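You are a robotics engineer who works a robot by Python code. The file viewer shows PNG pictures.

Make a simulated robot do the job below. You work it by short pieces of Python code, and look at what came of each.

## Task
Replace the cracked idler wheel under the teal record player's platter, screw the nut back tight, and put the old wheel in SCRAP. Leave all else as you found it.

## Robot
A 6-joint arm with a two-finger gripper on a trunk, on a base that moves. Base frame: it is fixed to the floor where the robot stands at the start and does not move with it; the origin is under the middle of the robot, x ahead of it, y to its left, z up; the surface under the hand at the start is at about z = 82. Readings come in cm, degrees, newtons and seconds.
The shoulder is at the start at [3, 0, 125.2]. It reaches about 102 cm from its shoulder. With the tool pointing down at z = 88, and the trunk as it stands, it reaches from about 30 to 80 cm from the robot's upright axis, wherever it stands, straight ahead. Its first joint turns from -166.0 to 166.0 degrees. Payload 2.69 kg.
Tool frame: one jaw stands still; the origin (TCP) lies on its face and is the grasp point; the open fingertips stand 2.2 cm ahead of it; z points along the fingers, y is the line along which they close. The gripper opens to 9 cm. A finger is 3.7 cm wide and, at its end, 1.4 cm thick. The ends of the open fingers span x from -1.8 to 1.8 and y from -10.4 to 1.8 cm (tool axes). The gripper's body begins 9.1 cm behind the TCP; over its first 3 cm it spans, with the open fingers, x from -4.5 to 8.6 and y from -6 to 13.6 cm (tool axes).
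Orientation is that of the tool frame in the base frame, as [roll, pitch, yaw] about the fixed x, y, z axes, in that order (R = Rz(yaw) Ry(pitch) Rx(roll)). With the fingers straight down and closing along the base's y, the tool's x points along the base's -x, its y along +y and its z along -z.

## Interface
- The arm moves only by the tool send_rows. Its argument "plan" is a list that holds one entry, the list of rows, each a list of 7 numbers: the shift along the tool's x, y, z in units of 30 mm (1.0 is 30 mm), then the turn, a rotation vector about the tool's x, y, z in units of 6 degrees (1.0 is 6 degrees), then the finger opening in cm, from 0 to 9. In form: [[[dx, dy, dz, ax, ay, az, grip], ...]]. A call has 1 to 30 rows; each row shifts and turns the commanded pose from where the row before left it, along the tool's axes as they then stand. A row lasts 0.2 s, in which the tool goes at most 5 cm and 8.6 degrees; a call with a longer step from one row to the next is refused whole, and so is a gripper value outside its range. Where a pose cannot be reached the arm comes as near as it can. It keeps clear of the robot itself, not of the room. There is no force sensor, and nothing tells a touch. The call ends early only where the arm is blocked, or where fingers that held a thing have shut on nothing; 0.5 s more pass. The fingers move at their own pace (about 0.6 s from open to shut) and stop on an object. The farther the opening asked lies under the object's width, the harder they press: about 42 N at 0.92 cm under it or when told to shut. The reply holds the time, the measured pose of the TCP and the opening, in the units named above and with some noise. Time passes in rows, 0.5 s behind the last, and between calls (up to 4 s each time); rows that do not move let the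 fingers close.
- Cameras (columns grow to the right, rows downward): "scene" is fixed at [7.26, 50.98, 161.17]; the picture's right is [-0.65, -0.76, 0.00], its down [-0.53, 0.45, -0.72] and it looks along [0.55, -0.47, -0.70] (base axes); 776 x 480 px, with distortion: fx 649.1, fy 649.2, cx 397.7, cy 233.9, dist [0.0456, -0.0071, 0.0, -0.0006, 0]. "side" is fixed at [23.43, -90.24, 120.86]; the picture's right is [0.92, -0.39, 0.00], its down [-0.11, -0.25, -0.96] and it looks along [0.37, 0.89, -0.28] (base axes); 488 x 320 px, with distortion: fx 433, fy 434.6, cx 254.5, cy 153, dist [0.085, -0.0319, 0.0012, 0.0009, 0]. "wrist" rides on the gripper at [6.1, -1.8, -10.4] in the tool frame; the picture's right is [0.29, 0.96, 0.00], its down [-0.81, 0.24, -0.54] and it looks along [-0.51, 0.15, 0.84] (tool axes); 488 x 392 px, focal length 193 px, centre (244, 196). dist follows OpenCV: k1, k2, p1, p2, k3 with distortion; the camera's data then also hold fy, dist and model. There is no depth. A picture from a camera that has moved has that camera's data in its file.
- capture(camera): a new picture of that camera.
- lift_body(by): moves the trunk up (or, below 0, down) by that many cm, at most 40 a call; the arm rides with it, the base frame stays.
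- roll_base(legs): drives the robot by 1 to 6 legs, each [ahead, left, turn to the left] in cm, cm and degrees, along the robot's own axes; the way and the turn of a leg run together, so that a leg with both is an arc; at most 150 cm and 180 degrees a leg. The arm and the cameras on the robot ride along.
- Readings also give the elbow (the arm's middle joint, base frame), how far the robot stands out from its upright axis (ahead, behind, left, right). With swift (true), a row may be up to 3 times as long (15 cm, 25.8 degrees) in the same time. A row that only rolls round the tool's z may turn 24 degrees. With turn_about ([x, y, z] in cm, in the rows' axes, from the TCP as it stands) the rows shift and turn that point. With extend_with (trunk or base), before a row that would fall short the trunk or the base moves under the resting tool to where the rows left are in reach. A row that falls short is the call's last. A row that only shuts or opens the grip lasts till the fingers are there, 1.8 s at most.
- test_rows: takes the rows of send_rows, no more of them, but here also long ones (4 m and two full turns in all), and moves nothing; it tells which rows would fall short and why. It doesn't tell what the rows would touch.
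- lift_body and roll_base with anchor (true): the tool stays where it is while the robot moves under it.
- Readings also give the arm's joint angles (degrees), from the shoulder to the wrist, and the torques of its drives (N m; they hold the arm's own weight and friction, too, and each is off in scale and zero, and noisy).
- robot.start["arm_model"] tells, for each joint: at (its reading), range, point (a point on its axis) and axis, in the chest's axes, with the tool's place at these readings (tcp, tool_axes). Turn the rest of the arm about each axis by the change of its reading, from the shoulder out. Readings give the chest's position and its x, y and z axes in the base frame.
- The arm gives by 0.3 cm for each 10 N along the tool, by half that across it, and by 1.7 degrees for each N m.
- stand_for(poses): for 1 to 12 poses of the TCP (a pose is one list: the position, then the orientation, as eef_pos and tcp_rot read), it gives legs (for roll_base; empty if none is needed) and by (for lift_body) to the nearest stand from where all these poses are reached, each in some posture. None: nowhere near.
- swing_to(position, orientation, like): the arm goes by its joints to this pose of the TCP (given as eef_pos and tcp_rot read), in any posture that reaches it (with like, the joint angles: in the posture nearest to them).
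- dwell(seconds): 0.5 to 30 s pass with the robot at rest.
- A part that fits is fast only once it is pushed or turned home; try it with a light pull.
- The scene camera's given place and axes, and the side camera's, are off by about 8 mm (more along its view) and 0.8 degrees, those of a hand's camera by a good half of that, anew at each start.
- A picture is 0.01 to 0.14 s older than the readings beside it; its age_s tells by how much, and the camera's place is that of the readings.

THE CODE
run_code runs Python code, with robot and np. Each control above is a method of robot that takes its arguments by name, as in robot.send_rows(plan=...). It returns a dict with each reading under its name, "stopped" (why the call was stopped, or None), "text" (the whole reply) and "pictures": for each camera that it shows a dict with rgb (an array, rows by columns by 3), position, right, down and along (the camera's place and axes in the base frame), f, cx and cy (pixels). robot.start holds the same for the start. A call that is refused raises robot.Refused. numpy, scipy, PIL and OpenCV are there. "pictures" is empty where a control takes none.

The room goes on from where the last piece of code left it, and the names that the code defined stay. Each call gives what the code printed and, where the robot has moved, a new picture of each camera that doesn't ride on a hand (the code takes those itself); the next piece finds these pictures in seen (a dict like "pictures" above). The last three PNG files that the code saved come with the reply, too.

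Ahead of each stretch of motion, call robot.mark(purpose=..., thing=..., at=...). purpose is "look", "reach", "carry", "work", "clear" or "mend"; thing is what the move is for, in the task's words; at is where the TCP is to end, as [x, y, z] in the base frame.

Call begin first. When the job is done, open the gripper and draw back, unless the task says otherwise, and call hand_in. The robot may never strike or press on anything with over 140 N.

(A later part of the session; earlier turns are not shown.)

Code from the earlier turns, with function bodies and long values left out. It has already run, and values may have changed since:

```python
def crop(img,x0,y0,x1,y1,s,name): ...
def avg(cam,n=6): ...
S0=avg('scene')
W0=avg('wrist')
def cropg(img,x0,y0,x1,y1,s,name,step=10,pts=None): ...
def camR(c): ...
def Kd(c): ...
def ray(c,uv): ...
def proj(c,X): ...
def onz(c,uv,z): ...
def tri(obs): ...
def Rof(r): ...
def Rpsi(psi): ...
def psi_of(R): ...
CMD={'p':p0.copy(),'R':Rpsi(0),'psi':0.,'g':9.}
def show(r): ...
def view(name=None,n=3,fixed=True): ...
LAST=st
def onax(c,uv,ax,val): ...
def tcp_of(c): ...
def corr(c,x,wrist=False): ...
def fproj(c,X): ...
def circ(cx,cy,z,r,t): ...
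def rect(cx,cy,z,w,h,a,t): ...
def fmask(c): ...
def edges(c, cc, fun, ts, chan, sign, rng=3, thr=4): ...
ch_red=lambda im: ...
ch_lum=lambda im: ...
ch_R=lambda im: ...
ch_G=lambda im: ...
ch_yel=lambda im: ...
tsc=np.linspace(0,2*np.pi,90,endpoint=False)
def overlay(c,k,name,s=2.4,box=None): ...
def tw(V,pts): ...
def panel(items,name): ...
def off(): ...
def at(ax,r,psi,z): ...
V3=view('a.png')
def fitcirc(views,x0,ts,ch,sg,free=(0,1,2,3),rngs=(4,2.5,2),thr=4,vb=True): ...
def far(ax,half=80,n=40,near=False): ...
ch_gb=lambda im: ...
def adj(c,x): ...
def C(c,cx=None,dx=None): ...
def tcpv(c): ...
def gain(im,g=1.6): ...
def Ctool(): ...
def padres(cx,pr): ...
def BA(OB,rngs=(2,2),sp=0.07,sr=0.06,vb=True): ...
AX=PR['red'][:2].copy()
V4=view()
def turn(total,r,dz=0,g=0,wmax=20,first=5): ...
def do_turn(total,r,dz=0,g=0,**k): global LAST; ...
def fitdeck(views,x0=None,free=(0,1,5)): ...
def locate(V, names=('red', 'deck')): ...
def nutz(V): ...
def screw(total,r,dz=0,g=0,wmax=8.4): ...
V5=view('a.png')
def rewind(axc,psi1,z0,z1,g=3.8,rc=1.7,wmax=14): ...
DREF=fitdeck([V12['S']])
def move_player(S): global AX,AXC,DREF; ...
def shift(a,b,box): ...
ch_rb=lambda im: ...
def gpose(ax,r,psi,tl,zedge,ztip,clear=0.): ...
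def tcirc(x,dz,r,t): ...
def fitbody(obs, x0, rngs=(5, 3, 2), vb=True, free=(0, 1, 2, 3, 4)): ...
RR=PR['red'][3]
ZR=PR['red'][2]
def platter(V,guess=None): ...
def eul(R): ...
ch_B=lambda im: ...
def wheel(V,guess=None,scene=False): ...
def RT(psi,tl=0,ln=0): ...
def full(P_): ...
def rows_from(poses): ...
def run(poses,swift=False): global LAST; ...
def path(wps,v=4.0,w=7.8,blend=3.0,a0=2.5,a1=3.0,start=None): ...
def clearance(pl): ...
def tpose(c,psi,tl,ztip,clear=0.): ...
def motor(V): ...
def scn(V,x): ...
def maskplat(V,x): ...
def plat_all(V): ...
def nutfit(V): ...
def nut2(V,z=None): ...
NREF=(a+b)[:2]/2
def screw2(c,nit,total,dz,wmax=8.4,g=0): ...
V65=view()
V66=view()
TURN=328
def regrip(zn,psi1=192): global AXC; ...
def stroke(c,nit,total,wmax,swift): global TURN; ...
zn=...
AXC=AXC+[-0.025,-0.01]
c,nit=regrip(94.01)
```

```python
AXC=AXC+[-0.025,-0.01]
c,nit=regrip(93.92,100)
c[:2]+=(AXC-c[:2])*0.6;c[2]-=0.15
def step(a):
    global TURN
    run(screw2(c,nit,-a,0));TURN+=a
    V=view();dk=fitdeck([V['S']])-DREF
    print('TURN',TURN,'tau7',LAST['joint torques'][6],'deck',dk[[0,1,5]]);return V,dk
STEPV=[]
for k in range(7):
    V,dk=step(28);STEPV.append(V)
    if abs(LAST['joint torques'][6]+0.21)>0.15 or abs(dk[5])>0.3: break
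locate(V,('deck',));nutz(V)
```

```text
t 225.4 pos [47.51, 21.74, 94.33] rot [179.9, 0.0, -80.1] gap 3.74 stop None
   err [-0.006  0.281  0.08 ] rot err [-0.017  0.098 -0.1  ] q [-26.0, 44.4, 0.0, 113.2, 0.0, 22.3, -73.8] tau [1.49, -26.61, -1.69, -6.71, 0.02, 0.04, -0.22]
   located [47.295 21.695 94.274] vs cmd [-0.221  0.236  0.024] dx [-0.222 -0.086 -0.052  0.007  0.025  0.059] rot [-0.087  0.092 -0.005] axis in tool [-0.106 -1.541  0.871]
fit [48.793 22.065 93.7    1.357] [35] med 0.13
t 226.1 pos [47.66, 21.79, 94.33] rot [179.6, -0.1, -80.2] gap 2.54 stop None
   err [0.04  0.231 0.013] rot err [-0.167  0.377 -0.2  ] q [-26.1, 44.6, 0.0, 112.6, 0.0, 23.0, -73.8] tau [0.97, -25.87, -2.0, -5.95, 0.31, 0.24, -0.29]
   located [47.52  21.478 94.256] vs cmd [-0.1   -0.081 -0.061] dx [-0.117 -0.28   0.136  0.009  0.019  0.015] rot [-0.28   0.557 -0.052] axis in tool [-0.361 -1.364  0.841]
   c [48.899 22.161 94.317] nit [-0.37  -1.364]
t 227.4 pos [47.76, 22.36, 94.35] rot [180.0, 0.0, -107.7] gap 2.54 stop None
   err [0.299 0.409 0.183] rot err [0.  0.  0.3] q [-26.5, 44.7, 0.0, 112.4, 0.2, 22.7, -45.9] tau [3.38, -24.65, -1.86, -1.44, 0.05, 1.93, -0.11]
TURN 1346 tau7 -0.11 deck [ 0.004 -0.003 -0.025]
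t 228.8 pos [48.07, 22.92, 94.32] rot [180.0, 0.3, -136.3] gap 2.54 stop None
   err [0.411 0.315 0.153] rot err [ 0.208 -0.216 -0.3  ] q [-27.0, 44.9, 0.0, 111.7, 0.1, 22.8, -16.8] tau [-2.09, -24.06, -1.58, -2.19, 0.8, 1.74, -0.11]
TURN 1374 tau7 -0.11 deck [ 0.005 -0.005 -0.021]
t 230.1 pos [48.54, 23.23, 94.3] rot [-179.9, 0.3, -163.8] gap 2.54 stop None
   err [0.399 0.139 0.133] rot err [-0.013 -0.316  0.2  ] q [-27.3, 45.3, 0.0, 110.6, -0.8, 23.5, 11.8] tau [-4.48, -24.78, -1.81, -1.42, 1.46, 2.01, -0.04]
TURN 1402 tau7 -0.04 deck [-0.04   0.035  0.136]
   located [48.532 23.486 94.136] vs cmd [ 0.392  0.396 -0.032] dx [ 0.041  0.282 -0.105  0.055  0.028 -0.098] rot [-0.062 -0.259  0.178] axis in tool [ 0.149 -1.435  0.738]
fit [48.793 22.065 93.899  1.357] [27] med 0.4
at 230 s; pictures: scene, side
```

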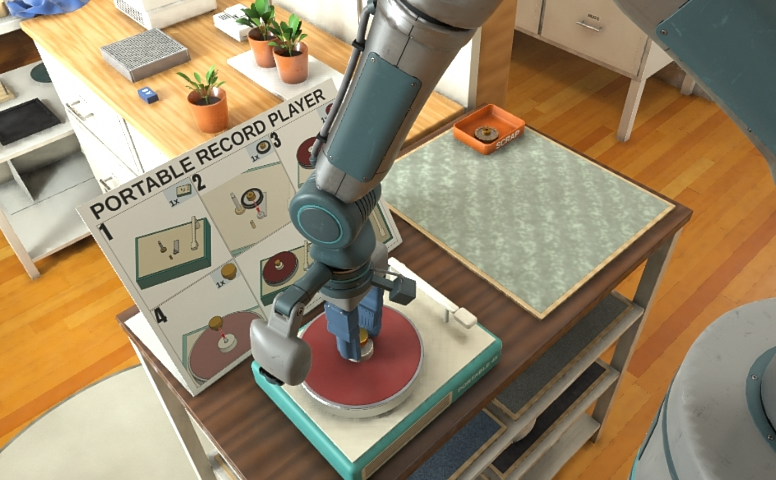

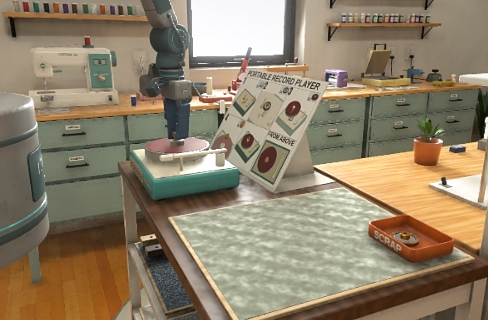

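```python
f=move_player(V['S']);NREF=f(NREF)
p,R=locate(V);nutz(V);e=R.T@(np.r_[NREF,93.4]-p);print(e)
nit=e[:2].copy();c=np.r_[AXC,c[2]]
V,dk=step(14);STEPV.append(V);locate(V);nutz(V)
panel([(W['rgb'],190,130,260,210,4.5,10) for W in STEPV],'c.png')
```

```text
player moved [-0.04   0.035  0.136] AX [48.745 22.1  ] AXC [48.807 21.73 ]
   located [48.496 23.416 94.224] vs cmd [0.355 0.325 0.057] dx [-0.     0.199 -0.023  0.153  0.019 -0.15 ] rot [ 0.035 -0.268  0.126] axis in tool [ 0.13  -1.333  0.825]
fit [48.745 22.1   93.962  1.357] [29] med 0.17
[ 0.129 -1.323  0.825]
t 231.0 pos [48.88, 23.28, 94.17] rot [-179.9, 0.0, -178.1] gap 2.54 stop None
   err [-0.01   0.223  0.003] rot err [-0.1   -0.003 -0.1  ] q [-26.9, 45.8, 0.0, 109.5, -0.5, 24.4, 25.5] tau [-0.21, -26.67, -1.76, -6.91, 0.67, 0.14, -0.16]
TURN 1416 tau7 -0.16 deck [-0.001 -0.001  0.005]
   located [48.829 23.442 94.239] vs cmd [-0.061  0.385  0.071] dx [-0.193  0.215  0.022  0.054 -0.003 -0.011] rot [-0.097 -0.096 -0.08 ] axis in tool [ 0.13  -1.337  0.841]
fit [48.745 22.1   93.99   1.357] [29] med 0.13
at 231 s; pictures: scene, side, c.png
```

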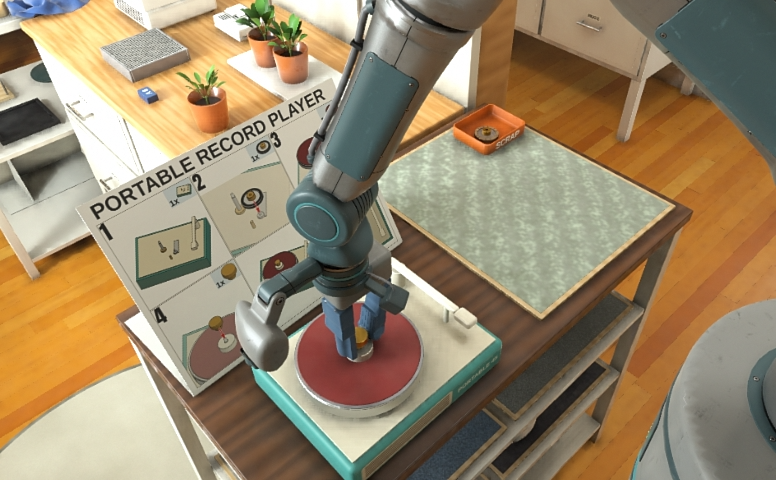

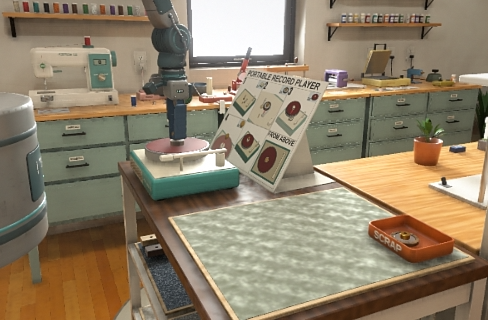

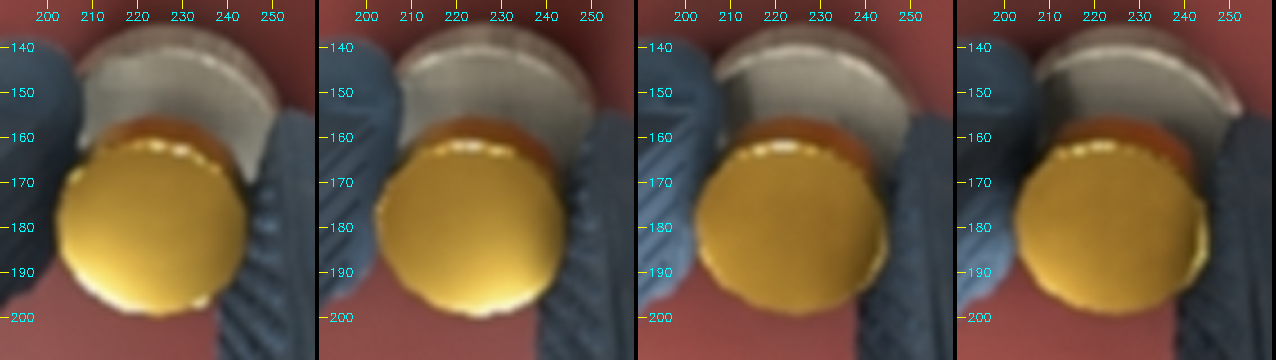

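```python
c[2]-=0.15
for k in range(7):
    V,dk=step(16);STEPV.append(V)
    if abs(LAST['joint torques'][6]+0.21)>0.18 or abs(dk[5])>0.3: break
locate(V);nutz(V)
```

```text
t 232.0 pos [49.23, 23.15, 94.16] rot [-179.9, 0.1, 166.1] gap 2.54 stop None
   err [-0.022  0.168  0.143] rot err [-0.121 -0.073  0.1  ] q [-26.7, 46.1, 0.0, 108.9, -0.4, 24.9, 41.0] tau [-1.44, -25.49, -1.81, -7.32, 1.0, -0.52, -0.11]
TURN 1432 tau7 -0.11 deck [-0.002 -0.002 -0.015]
t 232.9 pos [49.61, 22.99, 94.12] rot [-179.7, 0.0, 150.4] gap 2.47 stop None
   err [0.03  0.179 0.103] rot err [-0.26   0.149  0.4  ] q [-26.4, 46.3, 0.0, 108.4, -0.4, 25.4, 56.4] tau [1.95, -26.13, -1.78, -7.08, 0.57, -0.63, 0.07]
TURN 1448 tau7 0.07 deck [-0.003 -0.001 -0.017]
   located [49.509 23.204 94.208] vs cmd [-0.071  0.393  0.191] dx [0.062 0.242 0.04  0.123 0.134 0.028] rot [-0.062  0.308  0.599] axis in tool [ 0.12  -1.335  0.813]
fit [48.745 22.1   93.984  1.357] [31] med 0.09
at 233 s; pictures: scene, side
```

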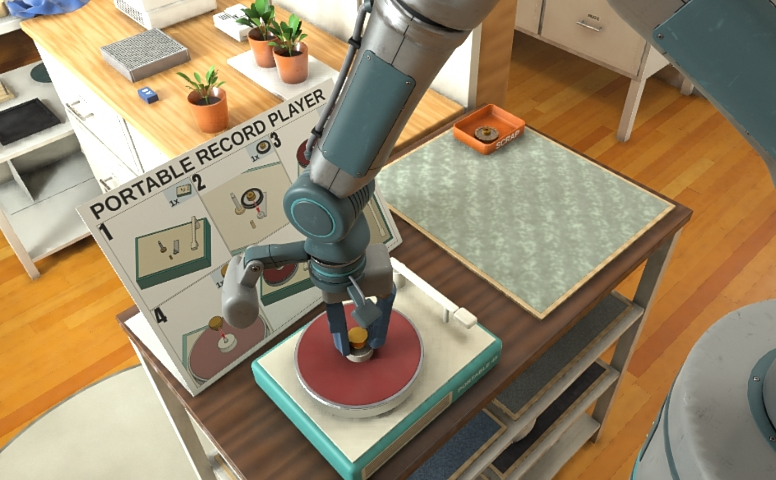

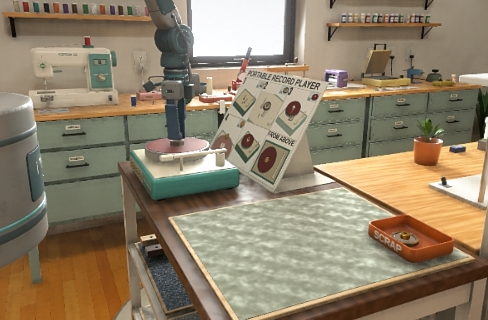

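```python
V,dk=step(8);STEPV.append(V);locate(V);nutz(V)
panel([(W['rgb'],190,130,260,210,4.5,10) for W in STEPV[-4:]],'c.png')
```

```text
t 233.7 pos [49.76, 22.87, 94.27] rot [-179.9, 0.2, 142.5] gap 2.53 stop None
   err [0.037 0.177 0.253] rot err [-0.202 -0.097  0.5  ] q [-26.2, 46.3, 0.0, 108.3, -0.4, 25.3, 64.2] tau [-0.56, -25.65, -1.98, -6.67, 1.05, -0.46, 0.22]
TURN 1456 tau7 0.22 deck [-0.002 -0.001 -0.016]
   located [49.71  23.059 94.211] vs cmd [-0.014  0.366  0.194] dx [0.052 0.194 0.075 0.076 0.144 0.109] rot [0.031 0.218 0.605] axis in tool [ 0.181 -1.346  0.814]
fit [48.745 22.1   93.971  1.357] [31] med 0.11
at 234 s; pictures: scene, side, c.png
```

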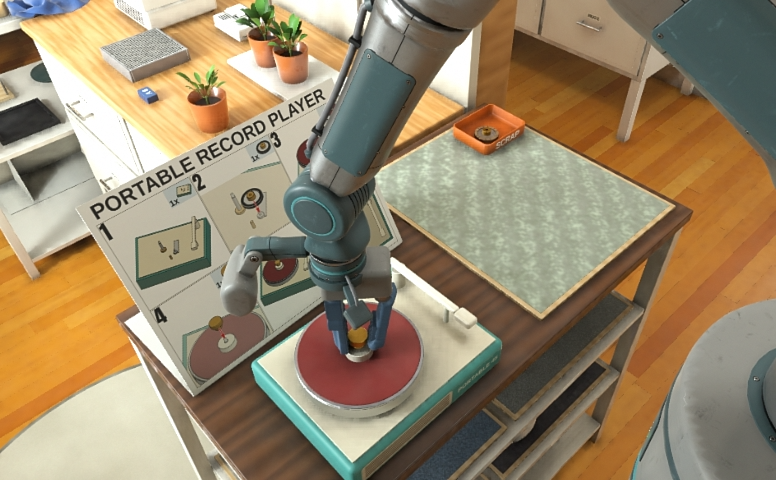

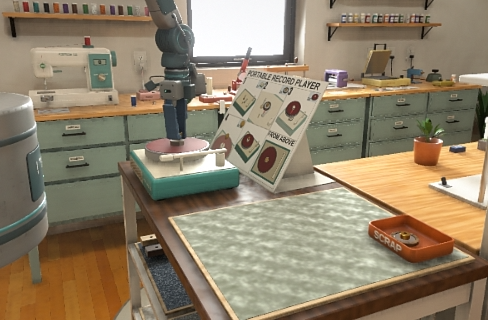

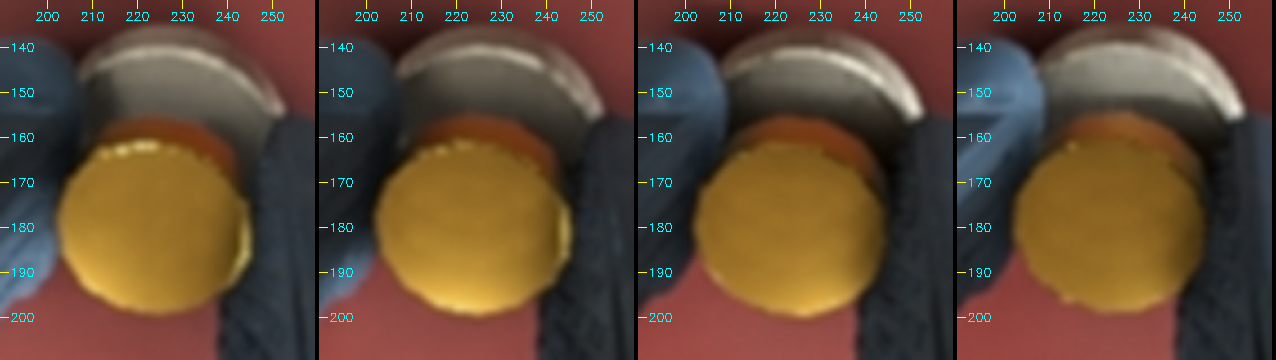

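```python
nit=np.array([0.22,-1.34])
V,dk=step(10);STEPV.append(V);locate(V);nutz(V)
def phase(W,Ns=(12,14,16,18,20,24)):
    p,R=tcpv(W);n=fitcirc([W],[*AX,93.93,1.357],far(AX,half=70),ch_gb,1,free=(0,1,3),vb=False)
    ts=far(AX,half=68,n=140)(W);e=edges(W,C(W),lambda t:circ(*n,t),ts,ch_gb,1,2)
    r=((e[:,1:3]-fproj(C(W),circ(*n,e[:,0])))*e[:,3:5]).sum(1);tt=e[:,0];out=[]
    for N in Ns:
        A=np.c_[np.cos(N*tt),np.sin(N*tt),np.vander(tt-tt.mean(),5)];s=np.linalg.lstsq(A,r,rcond=None)[0]
        out.append((N,round(float(np.hypot(*s[:2])),2),round(float(np.degrees(np.arctan2(s[1],s[0]))/N%(360/N)),1)))
    return out
for W in [V3,V4,V5]+STEPV[-6:]: print(round(psi_of(W['cR'])),phase(W))
```

```text
t 234.5 pos [50.01, 22.58, 94.23] rot [-179.7, 0.0, 132.6] gap 2.53 stop None
   err [0.06  0.117 0.213] rot err [-0.202  0.222  0.6  ] q [-25.8, 46.5, 0.0, 108.0, -0.2, 25.6, 73.5] tau [1.83, -25.62, -1.76, -7.64, 0.54, -0.64, 0.01]
TURN 1466 tau7 0.01 deck [-0.001 -0.002 -0.015]
   located [49.885 22.869 94.183] vs cmd [-0.066  0.407  0.165] dx [-0.154  0.165 -0.107  0.184  0.064  0.289] rot [-0.046  0.236  0.909] axis in tool [ 0.21  -1.356  0.788]
fit [48.745 22.1   93.928  1.357] [30] med 0.08
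-138 [(12, 0.09, 24.6), (14, 0.08, 2.1), (16, 0.04, 8.4), (18, 0.02, 16.5), (20, 0.0, 1.0), (24, 0.02, 2.9)]
-138 [(12, 0.02, 29.2), (14, 0.07, 1.3), (16, 0.07, 3.7), (18, 0.01, 1.8), (20, 0.03, 0.8), (24, 0.01, 10.1)]
-48 [(12, 0.14, 27.1), (14, 0.13, 14.8), (16, 0.04, 4.7), (18, 0.03, 10.5), (20, 0.03, 3.2), (24, 0.01, 8.7)]
16 [(12, 0.08, 8.7), (14, 0.14, 9.1), (16, 0.13, 9.4), (18, 0.05, 11.5), (20, 0.05, 17.1), (24, 0.04, 3.9)]
2 [(12, 0.08, 24.9), (14, 0.11, 20.6), (16, 0.08, 17.7), (18, 0.01, 19.0), (20, 0.05, 3.8), (24, 0.0, 3.0)]
-14 [(12, 0.12, 8.0), (14, 0.12, 2.9), (16, 0.04, 21.7), (18, 0.03, 6.6), (20, 0.01, 2.5), (24, 0.0, 14.3)]
-30 [(12, 0.03, 27.3), (14, 0.04, 17.9), (16, 0.04, 13.9), (18, 0.04, 9.2), (20, 0.01, 14.2), (24, 0.0, 6.9)]
-38 [(12, 0.06, 7.7), (14, 0.11, 22.5), (16, 0.12, 12.9), (18, 0.05, 5.7), (20, 0.01, 9.9), (24, 0.04, 7.4)]
-48 [(12, 0.04, 3.8), (14, 0.1, 22.1), (16, 0.08, 13.7), (18, 0.05, 10.7), (20, 0.06, 6.2), (24, 0.02, 6.8)]
at 234 s; pictures: scene, side
```

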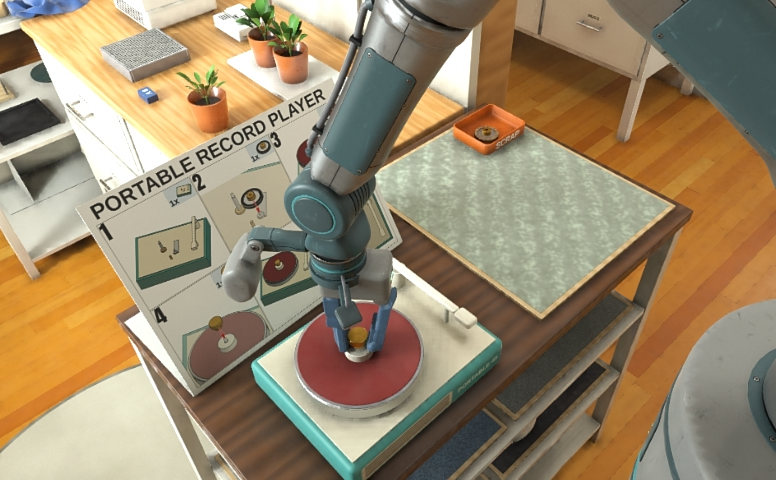

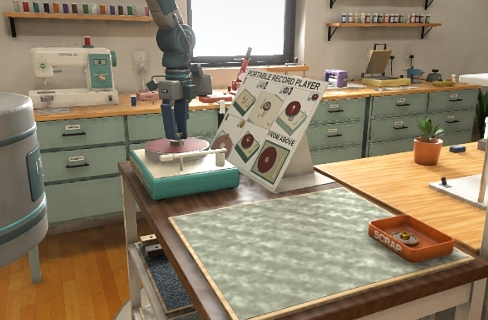

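```python
robot.mark(purpose='clear',thing='the nut',at=[49.0,18.0,109.0])
p=CMD['p'].copy();ps=CMD['psi'];y=Rpsi(ps)[:,1]
pl=[(p+[0,0,0.1],ps,3.8),(p+[0,0,0.1],ps,3.8),(p+y*0.35+[0,0,0.5],ps,4.2)]
pl+=path([(p+y*0.4+[0,0,7],ps,5.5),(np.array([49,18,109.]),ps,7.0)],v=2.6,blend=4,a0=3,start=pl[-1])
print(clearance(pl));run(pl)
VF=view('a.png');locate(VF);print('deck',fitdeck([VF['S']])-fitdeck([S0]))
print(fitcirc([VF['S'],VF],[*AX,93.9,1.357],far(AX),ch_gb,1,free=(2,)),fitcirc([S0],[48.838,22.019,93.9,1.357],far(AX),ch_gb,1,free=(2,)),fitcirc([VF['S']],[*AX,93.9,1.357],far(AX),ch_gb,1,free=(2,)))
for V in (W0,VF): fitbody([(V['S'],0,RR,tsc,ch_red,1),(V['D'],0,RR,tsc,ch_red,1)],[*AX,ZR,0,0],rngs=(2,2))
panel([(V['D']['rgb'],135,120,220,175,8,10) for V in (W0,VF)],'b.png')
panel([(V['S']['rgb'],330,310,390,370,7,10) for V in (W0,VF)]+[(VF['S']['rgb'],445,95,535,165,6,10)],'c.png')
```

```text
10.813327490125747
t 237.5 pos [48.84, 18.25, 109.13] rot [-179.7, 0.2, 131.5] gap 6.96 stop None
   err [-0.16  0.25  0.13] rot err [-0.349  0.091 -0.501] q [-21.7, 27.4, 0.0, 113.0, -0.2, 39.6, 70.4] tau [0.89, -22.66, -1.93, -9.63, 0.03, -0.06, -0.19]
   located [ 48.892  18.33  109.194] vs cmd [-0.108  0.33   0.194] dx [-0.067  0.094  0.166  0.104 -0.027  0.07 ] rot [ 0.009  0.117 -0.333] axis in tool [ 2.89   2.419 15.795]
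deck [-0.081  0.09   0.     0.     0.     0.257]
fit [48.745 22.1   93.871  1.357] [40, 40] med 0.46
fit [48.838 22.019 93.874  1.357] [40] med 0.11
fit [48.745 22.1   93.891  1.357] [40] med 0.07
[48.745 22.1   93.871  1.357] [48.838 22.019 93.874  1.357] [48.745 22.1   93.891  1.357]
   body [48.853 22.04  90.592  0.209  0.269] [90, 85] med 0.13
   body [48.769 22.128 90.578  0.223  0.242] [90, 85] med 0.1
at 238 s; pictures: scene, side, a.png, b.png, c.png
```

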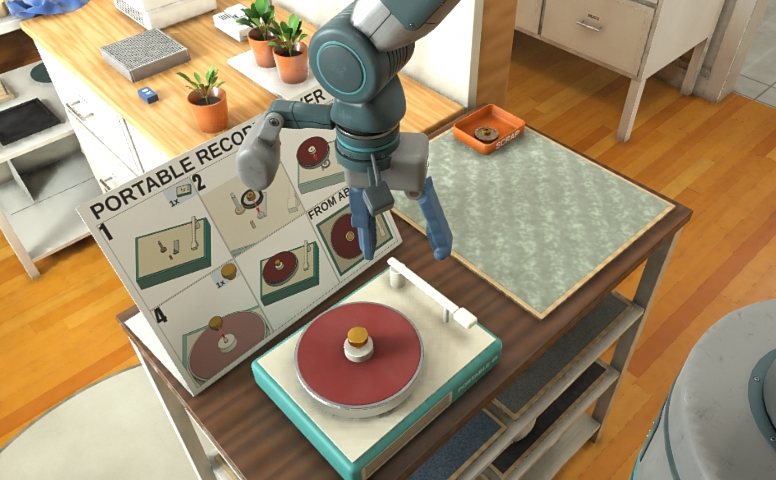

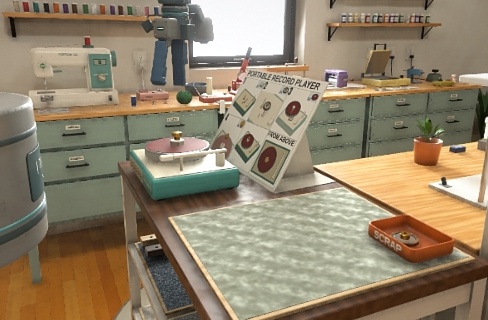

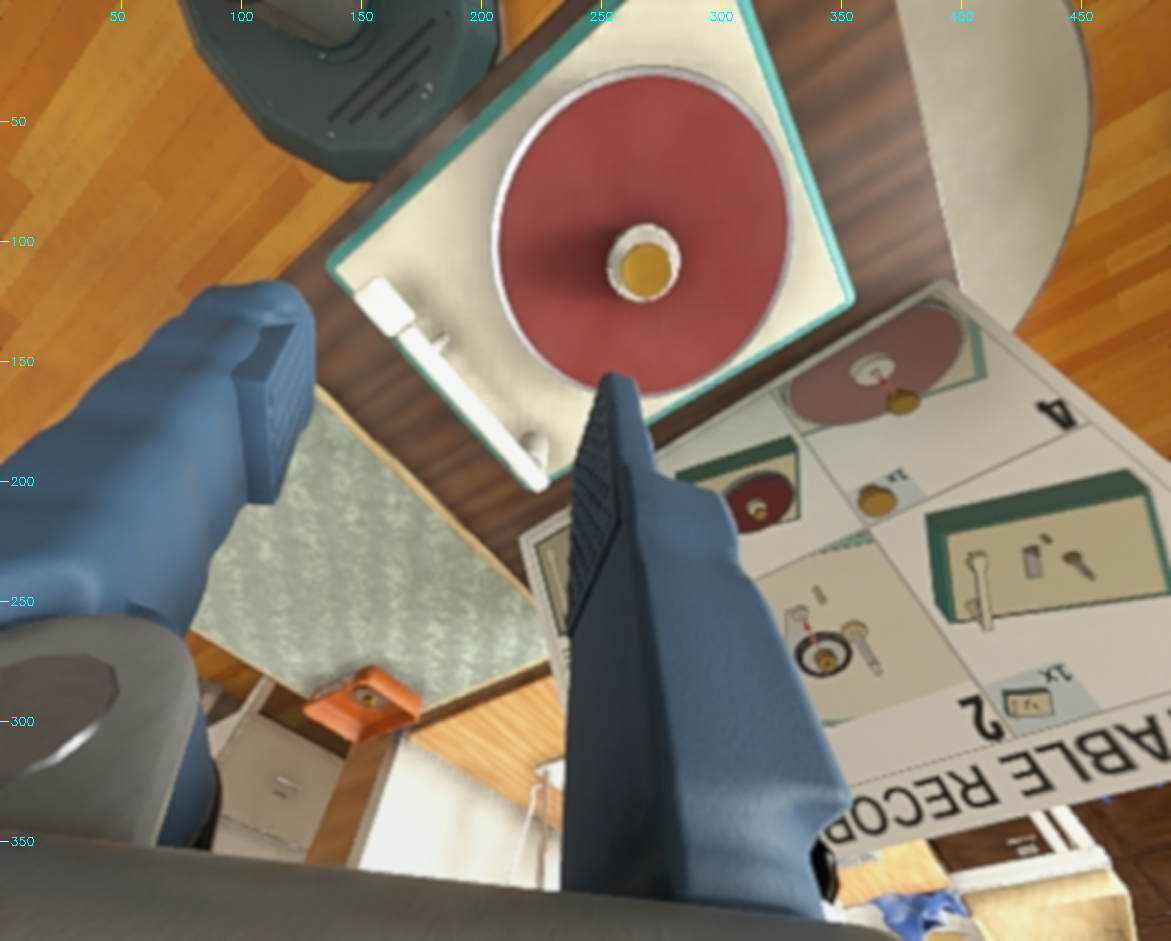

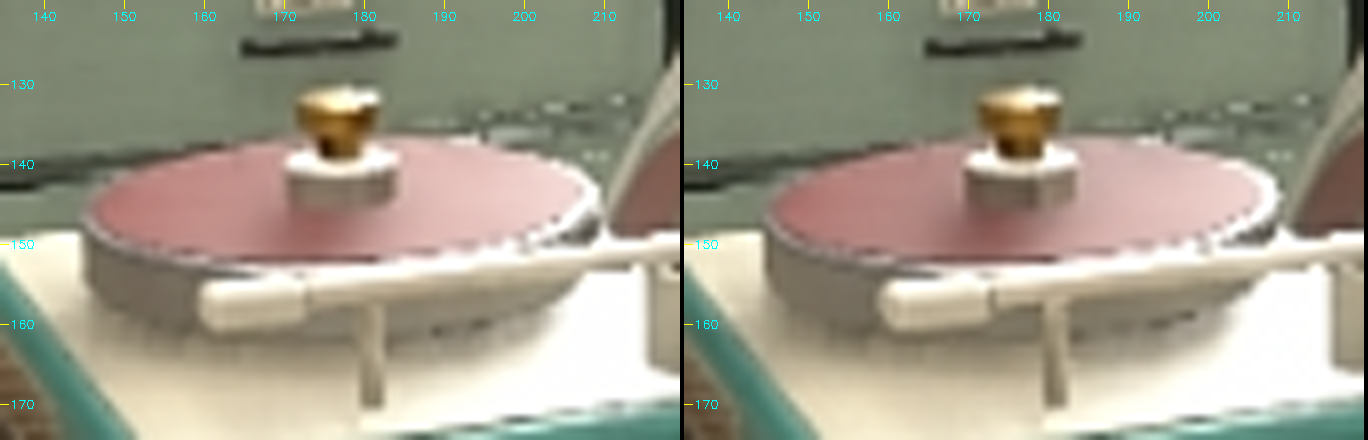

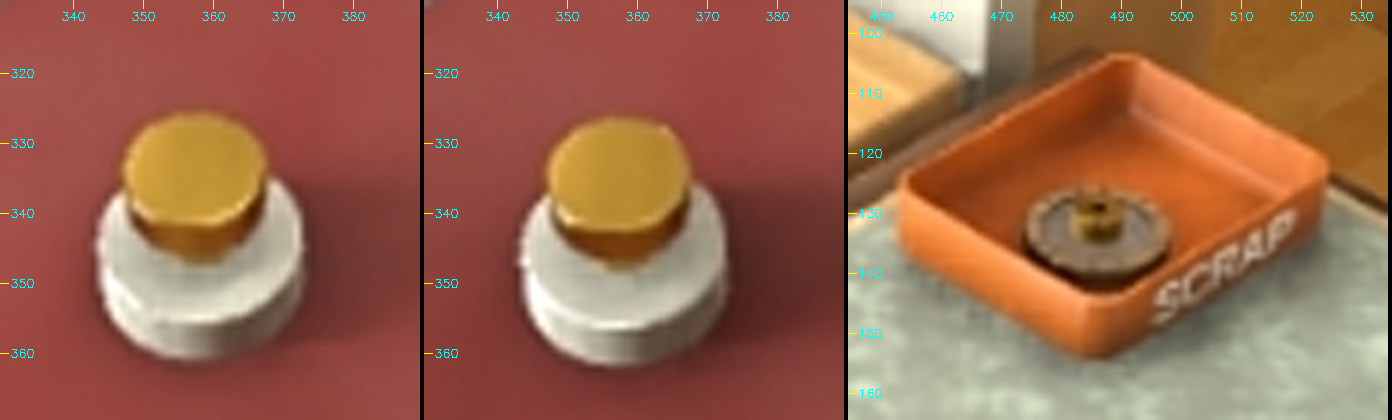

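Request:
hand_in()

```text
Handed in.
```

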